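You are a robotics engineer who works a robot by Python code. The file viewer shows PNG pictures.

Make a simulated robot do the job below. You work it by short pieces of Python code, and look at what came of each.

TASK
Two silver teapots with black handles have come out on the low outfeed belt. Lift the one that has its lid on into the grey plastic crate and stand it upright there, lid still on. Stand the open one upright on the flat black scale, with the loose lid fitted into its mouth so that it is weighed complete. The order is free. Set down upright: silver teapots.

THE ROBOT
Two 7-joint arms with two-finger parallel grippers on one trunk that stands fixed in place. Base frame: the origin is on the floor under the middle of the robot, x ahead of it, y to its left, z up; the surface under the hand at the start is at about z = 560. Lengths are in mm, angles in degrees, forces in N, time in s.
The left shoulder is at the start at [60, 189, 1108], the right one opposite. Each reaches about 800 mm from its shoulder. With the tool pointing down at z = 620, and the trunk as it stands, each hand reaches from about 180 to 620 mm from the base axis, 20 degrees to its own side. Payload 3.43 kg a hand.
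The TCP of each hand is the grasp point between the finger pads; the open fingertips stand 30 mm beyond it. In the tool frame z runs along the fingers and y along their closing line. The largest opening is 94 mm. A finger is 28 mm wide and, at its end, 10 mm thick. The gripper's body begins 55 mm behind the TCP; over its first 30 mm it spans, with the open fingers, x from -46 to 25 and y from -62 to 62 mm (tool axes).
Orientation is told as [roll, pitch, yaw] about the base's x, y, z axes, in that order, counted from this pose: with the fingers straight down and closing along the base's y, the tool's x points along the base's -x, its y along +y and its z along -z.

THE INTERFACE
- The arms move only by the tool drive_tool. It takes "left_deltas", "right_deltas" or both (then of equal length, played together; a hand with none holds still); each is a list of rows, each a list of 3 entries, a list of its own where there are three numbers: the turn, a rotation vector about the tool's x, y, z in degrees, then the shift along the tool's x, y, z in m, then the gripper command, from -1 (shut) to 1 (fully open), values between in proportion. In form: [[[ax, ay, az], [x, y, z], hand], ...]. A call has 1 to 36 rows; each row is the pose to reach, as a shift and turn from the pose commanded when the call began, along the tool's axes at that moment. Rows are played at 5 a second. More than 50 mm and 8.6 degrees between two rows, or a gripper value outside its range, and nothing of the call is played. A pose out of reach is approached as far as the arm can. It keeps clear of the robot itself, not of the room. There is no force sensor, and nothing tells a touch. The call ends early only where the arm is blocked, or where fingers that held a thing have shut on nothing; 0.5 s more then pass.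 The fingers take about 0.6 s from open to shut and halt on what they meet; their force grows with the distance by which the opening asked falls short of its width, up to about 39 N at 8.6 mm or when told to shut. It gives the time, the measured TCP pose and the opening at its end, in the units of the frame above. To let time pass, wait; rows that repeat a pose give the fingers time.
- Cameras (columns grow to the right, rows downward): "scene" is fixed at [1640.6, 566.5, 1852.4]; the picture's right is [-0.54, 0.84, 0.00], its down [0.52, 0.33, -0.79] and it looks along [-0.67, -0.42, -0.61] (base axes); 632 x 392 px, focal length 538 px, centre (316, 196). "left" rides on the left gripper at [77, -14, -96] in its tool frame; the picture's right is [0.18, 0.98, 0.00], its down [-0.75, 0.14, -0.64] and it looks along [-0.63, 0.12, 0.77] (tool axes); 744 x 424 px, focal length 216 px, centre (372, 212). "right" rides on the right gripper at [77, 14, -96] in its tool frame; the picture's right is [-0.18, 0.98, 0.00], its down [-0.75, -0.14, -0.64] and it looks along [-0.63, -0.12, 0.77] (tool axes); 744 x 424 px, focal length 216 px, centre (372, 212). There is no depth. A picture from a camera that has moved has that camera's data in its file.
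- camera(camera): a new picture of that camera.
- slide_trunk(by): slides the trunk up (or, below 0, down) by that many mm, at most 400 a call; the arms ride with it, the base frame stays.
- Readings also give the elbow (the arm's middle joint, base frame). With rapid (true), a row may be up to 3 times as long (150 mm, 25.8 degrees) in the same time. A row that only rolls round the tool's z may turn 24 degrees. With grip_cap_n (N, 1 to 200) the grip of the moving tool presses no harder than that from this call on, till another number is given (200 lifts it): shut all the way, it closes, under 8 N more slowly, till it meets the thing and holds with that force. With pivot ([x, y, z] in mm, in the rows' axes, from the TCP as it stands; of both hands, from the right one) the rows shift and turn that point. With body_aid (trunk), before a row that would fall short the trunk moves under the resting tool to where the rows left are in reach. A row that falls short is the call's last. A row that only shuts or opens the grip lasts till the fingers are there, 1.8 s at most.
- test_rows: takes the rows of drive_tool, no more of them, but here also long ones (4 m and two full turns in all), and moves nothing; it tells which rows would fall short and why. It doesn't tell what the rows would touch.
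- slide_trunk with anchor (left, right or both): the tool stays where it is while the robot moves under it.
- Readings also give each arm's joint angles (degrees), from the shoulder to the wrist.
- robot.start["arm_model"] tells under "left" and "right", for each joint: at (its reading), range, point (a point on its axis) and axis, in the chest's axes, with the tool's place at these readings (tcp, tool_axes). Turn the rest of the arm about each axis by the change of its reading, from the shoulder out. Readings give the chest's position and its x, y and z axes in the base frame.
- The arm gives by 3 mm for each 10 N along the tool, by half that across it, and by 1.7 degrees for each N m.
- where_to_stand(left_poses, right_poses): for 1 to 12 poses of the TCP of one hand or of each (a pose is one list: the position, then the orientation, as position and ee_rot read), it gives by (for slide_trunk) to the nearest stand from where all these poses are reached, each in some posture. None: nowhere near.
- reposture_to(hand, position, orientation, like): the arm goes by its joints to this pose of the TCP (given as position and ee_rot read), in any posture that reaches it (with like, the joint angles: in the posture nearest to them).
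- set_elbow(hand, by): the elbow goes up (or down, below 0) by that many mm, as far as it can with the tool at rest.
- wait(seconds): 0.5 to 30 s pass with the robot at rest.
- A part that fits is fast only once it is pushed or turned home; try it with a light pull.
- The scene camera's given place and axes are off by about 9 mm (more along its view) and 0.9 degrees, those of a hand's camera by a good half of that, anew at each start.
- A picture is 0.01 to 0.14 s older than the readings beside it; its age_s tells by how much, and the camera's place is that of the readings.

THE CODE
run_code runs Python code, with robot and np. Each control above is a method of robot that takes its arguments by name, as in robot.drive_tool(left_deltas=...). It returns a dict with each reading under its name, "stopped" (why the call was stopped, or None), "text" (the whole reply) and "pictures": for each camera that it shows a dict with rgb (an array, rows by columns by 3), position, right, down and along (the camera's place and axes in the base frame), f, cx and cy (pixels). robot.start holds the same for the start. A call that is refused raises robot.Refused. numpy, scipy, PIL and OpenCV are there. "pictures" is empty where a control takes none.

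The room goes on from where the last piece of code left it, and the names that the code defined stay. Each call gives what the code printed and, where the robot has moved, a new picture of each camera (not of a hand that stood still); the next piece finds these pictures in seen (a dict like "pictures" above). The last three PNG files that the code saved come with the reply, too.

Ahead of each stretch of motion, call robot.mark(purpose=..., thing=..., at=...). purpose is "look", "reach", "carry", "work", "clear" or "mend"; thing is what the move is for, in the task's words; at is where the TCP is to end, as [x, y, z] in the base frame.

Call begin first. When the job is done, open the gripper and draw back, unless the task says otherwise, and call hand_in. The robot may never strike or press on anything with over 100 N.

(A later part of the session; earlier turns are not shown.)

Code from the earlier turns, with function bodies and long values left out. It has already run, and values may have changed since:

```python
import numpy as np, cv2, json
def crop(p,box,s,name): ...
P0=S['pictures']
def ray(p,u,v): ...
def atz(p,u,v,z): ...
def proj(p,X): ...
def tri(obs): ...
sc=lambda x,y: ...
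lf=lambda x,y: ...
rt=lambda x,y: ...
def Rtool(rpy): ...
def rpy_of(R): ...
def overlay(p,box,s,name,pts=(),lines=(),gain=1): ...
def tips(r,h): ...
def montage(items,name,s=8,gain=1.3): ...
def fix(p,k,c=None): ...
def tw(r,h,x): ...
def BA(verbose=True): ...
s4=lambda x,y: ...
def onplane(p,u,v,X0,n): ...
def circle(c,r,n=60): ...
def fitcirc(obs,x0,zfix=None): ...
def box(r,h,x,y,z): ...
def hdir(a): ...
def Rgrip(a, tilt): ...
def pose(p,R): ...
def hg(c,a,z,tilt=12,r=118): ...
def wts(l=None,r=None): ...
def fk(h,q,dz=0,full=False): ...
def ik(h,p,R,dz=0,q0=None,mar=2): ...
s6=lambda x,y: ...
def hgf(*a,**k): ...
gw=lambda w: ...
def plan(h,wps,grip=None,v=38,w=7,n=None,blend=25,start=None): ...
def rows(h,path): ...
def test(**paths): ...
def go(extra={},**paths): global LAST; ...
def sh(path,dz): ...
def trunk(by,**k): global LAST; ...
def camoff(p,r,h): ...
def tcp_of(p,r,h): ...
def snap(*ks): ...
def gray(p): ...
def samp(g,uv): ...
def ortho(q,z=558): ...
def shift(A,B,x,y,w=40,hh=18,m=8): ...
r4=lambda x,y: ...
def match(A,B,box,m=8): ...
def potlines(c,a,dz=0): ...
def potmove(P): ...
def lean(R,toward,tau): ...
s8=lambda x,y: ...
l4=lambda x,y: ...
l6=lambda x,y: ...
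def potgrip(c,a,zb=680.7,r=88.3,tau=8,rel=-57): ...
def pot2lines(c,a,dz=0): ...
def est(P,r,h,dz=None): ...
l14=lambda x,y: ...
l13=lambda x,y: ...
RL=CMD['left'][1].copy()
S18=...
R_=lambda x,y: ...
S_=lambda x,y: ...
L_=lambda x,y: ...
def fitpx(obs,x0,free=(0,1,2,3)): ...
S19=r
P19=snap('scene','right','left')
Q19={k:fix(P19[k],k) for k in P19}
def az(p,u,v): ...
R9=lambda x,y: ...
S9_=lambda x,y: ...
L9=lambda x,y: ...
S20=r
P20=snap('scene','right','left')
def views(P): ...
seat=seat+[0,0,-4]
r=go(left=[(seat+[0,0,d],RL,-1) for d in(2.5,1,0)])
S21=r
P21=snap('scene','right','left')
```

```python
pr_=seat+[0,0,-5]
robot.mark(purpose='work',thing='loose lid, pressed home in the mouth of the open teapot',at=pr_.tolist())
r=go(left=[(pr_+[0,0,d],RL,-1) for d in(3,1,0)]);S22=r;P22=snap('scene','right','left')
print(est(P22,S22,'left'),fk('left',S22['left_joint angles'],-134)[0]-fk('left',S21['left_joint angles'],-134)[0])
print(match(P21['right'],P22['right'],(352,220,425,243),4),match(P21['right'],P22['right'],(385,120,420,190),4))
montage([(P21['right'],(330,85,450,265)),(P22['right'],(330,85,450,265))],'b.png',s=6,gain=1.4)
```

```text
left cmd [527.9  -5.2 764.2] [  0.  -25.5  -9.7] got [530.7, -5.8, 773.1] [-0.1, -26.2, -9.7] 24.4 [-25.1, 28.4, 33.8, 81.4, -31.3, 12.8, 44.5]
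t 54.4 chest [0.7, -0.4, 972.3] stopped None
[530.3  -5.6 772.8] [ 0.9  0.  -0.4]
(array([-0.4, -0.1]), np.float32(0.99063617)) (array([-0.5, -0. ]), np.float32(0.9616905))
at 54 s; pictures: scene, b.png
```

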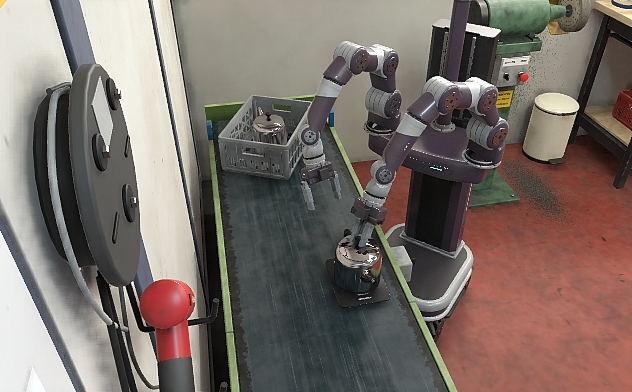

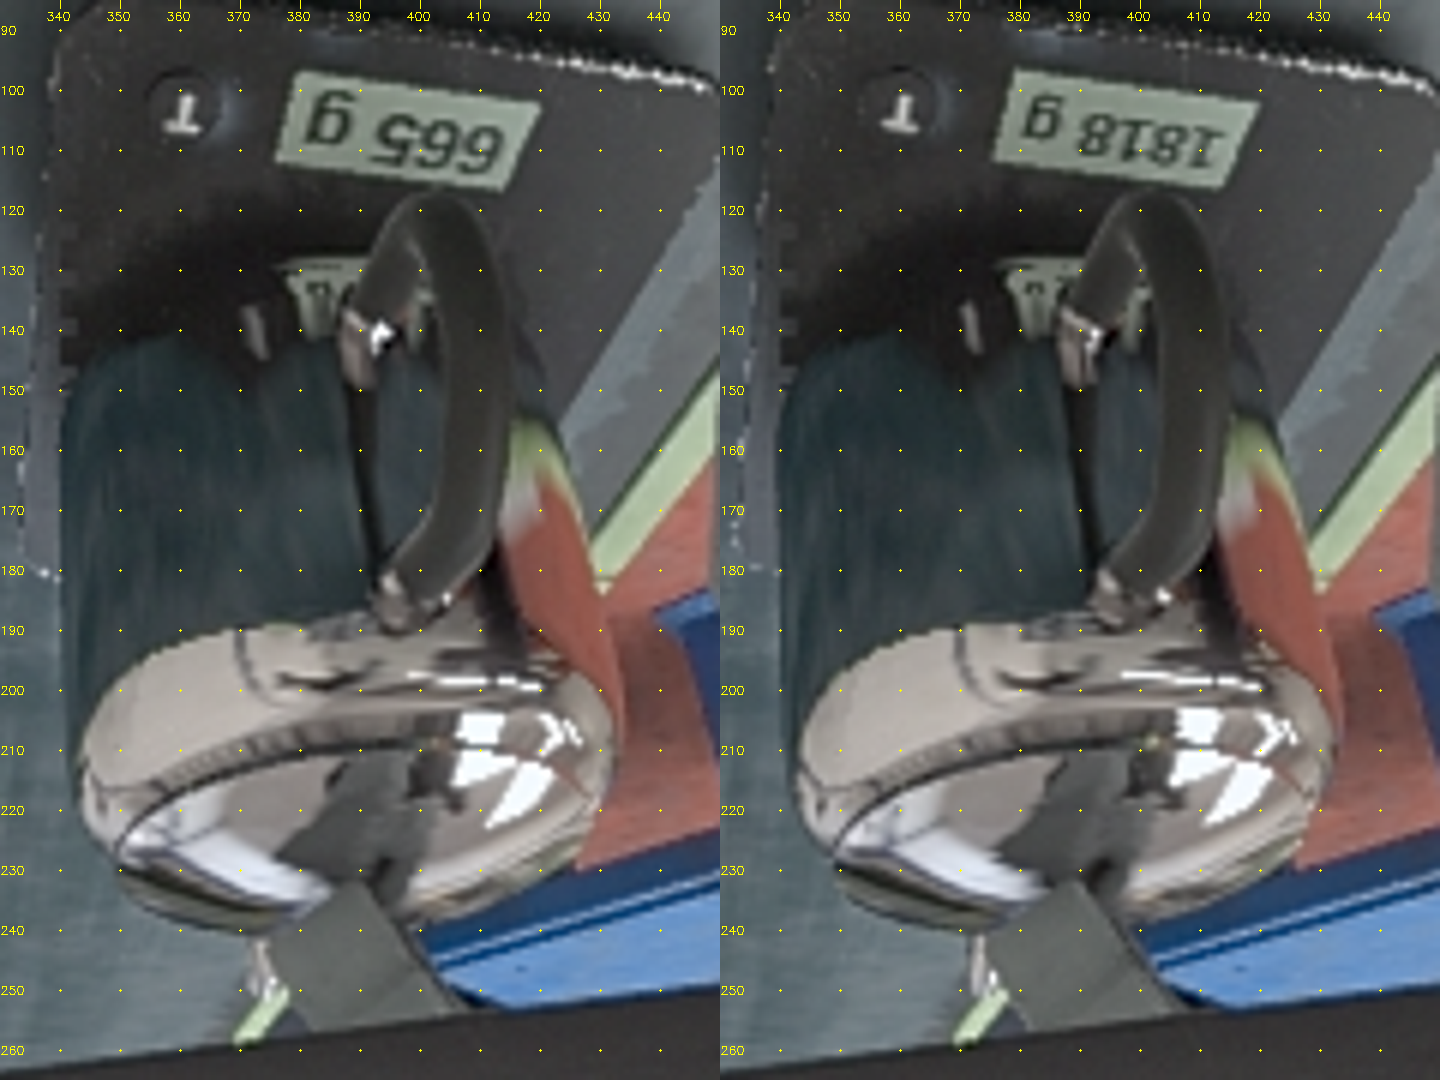

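```python
p=seat+[0,0,1];out=p-RL[:,2]*130
robot.mark(purpose='clear',thing='lid, on the teapot on the black scale',at=out.tolist())
pl=[(p,RL,-1),(p,RL,gw(50))]
pl+=plan('left',[(out,RL)],grip=1,v=28,start=pl[-1])
t=robot.test_rows(left_deltas=rows('left',pl));print(t['text'])
if 'every row' in t['text']:
    r=go(left=pl);S23=r;P23=snap('scene','right','left')
    montage([(P23['right'],(330,85,450,265))],'b.png',s=7,gain=1.4)
    montage([(P0['scene'],(205,85,405,320)),(P23['scene'],(205,85,405,320))],'a.png',s=4)
    montage([(P23['left'],(280,70,470,240))],'c.png',s=6)
    print('crate',match(P0['scene'],P23['scene'],(222,156,290,178),4),'scale',match(P0['scene'],P23['scene'],(338,296,390,309),4))
```

```text
every row is in reach
left cmd [472.7   4.2 887.6] [  0.  -25.5  -9.7] got [475.2, 6.0, 890.8] [0.0, -25.9, -9.9] 93.8 [-27.2, 9.1, 26.8, 97.9, -19.8, 22.5, 34.1]
t 56.8 chest [2.1, 0.1, 971.3] stopped None
crate (array([-0.5,  0. ]), np.float32(0.8187068)) scale (array([-0. ,  0.2]), np.float32(0.8090895))
at 57 s; pictures: scene, left, b.png, a.png, c.png
```

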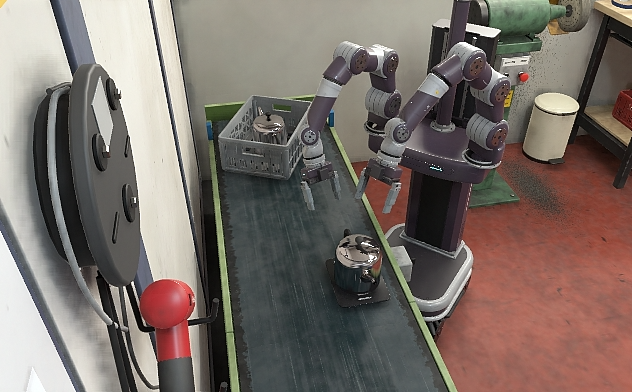

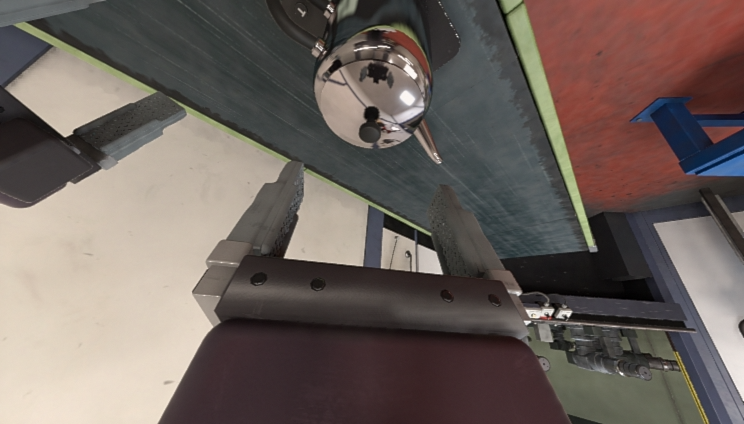

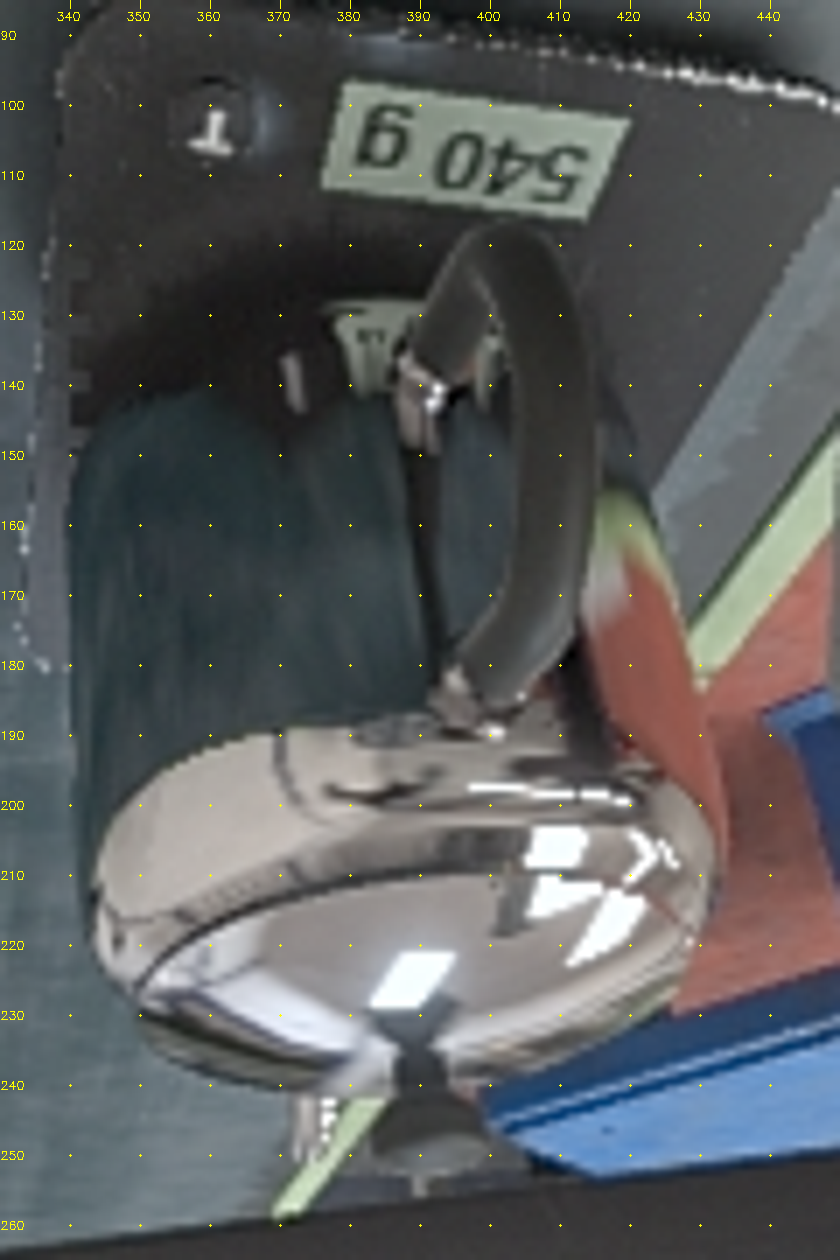

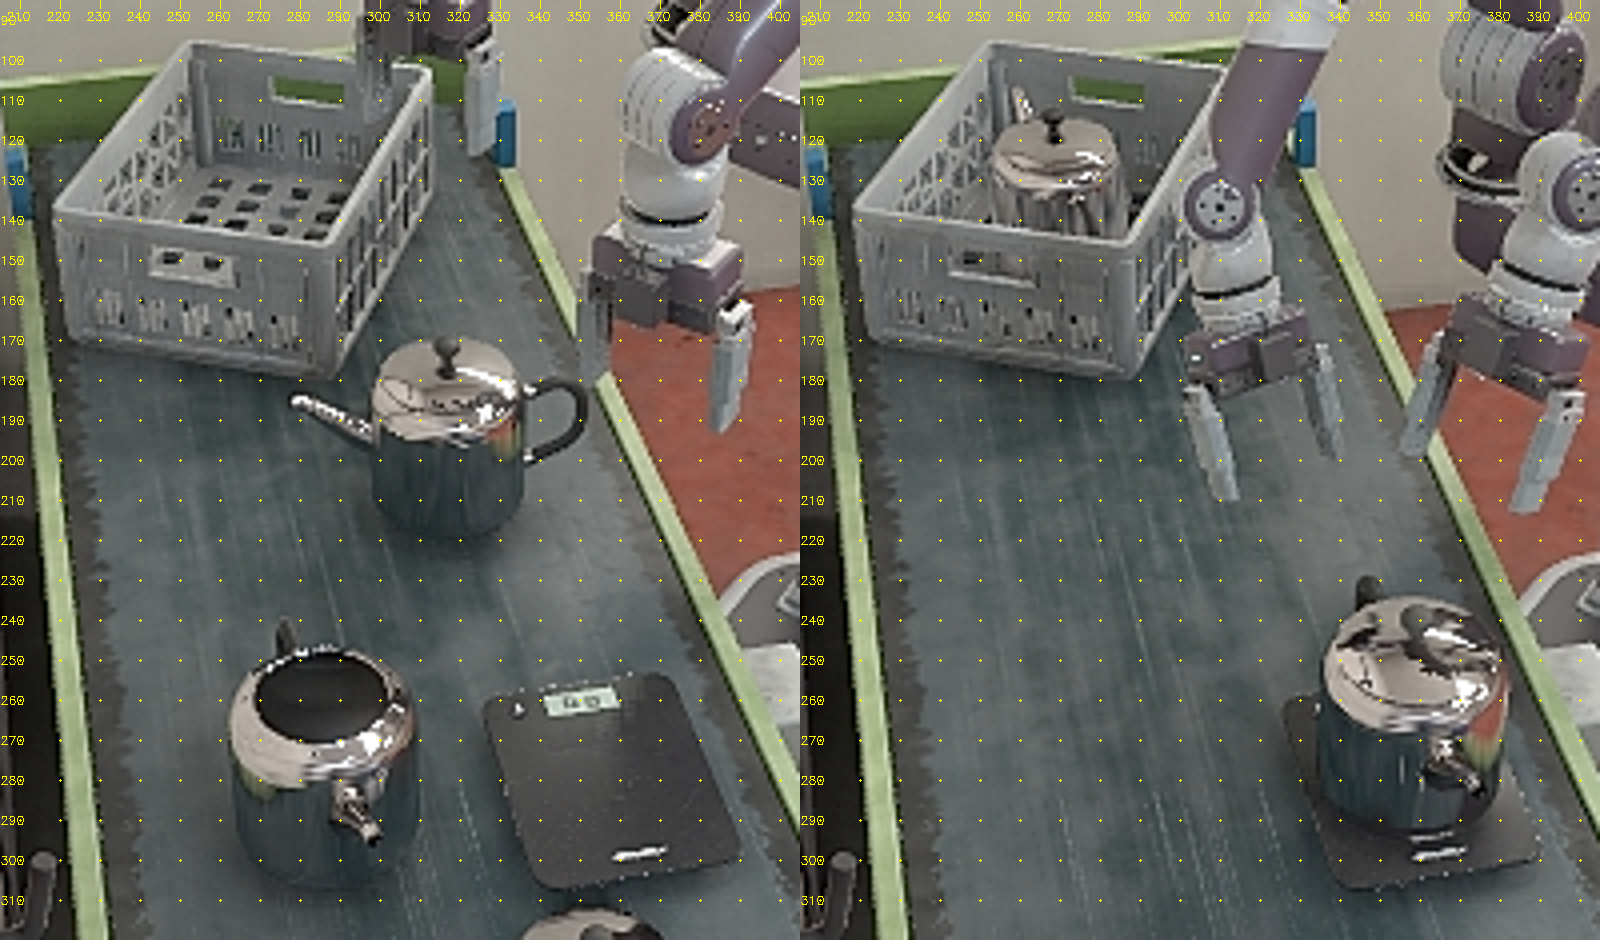

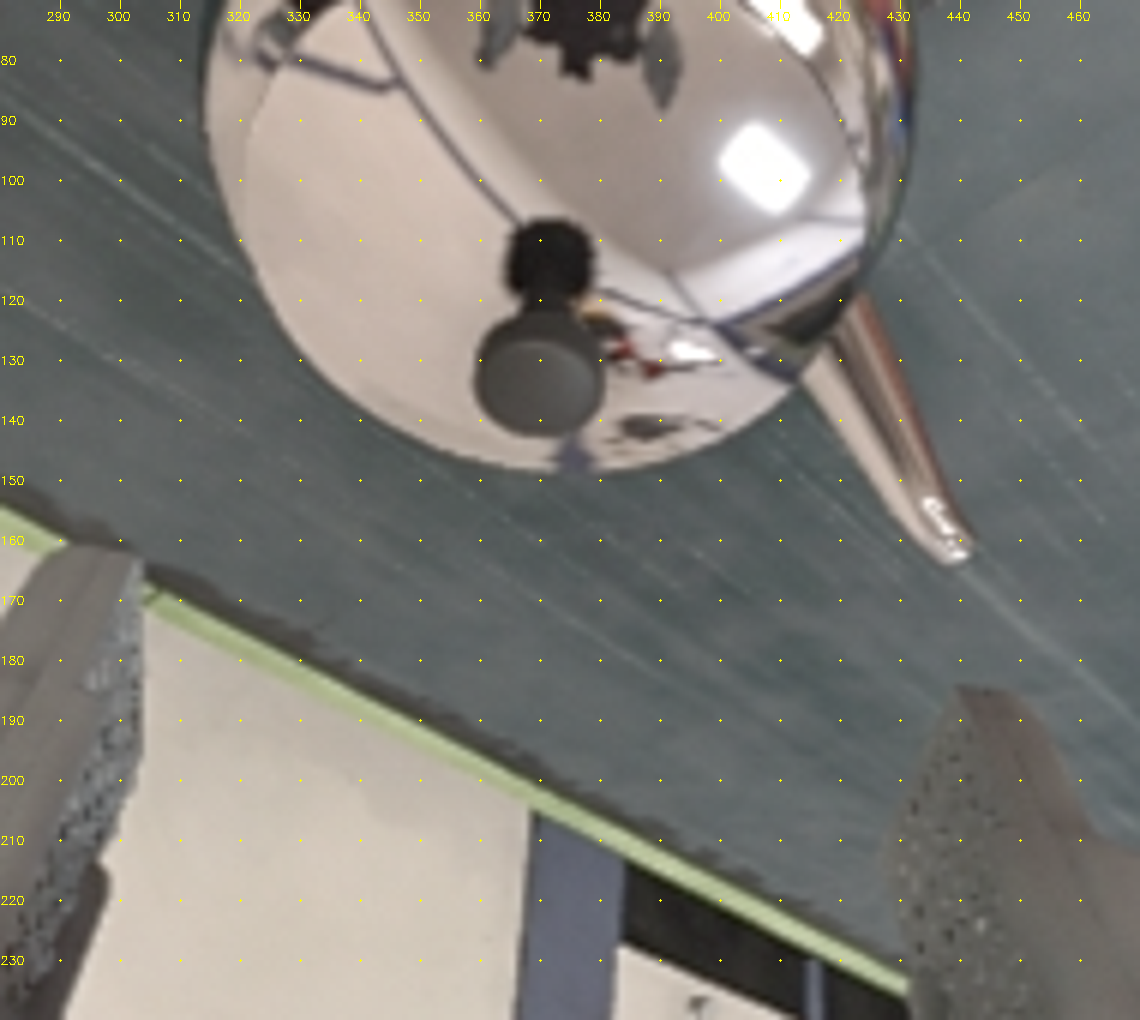

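Request:
hand_in()

```text
Handed in.
```

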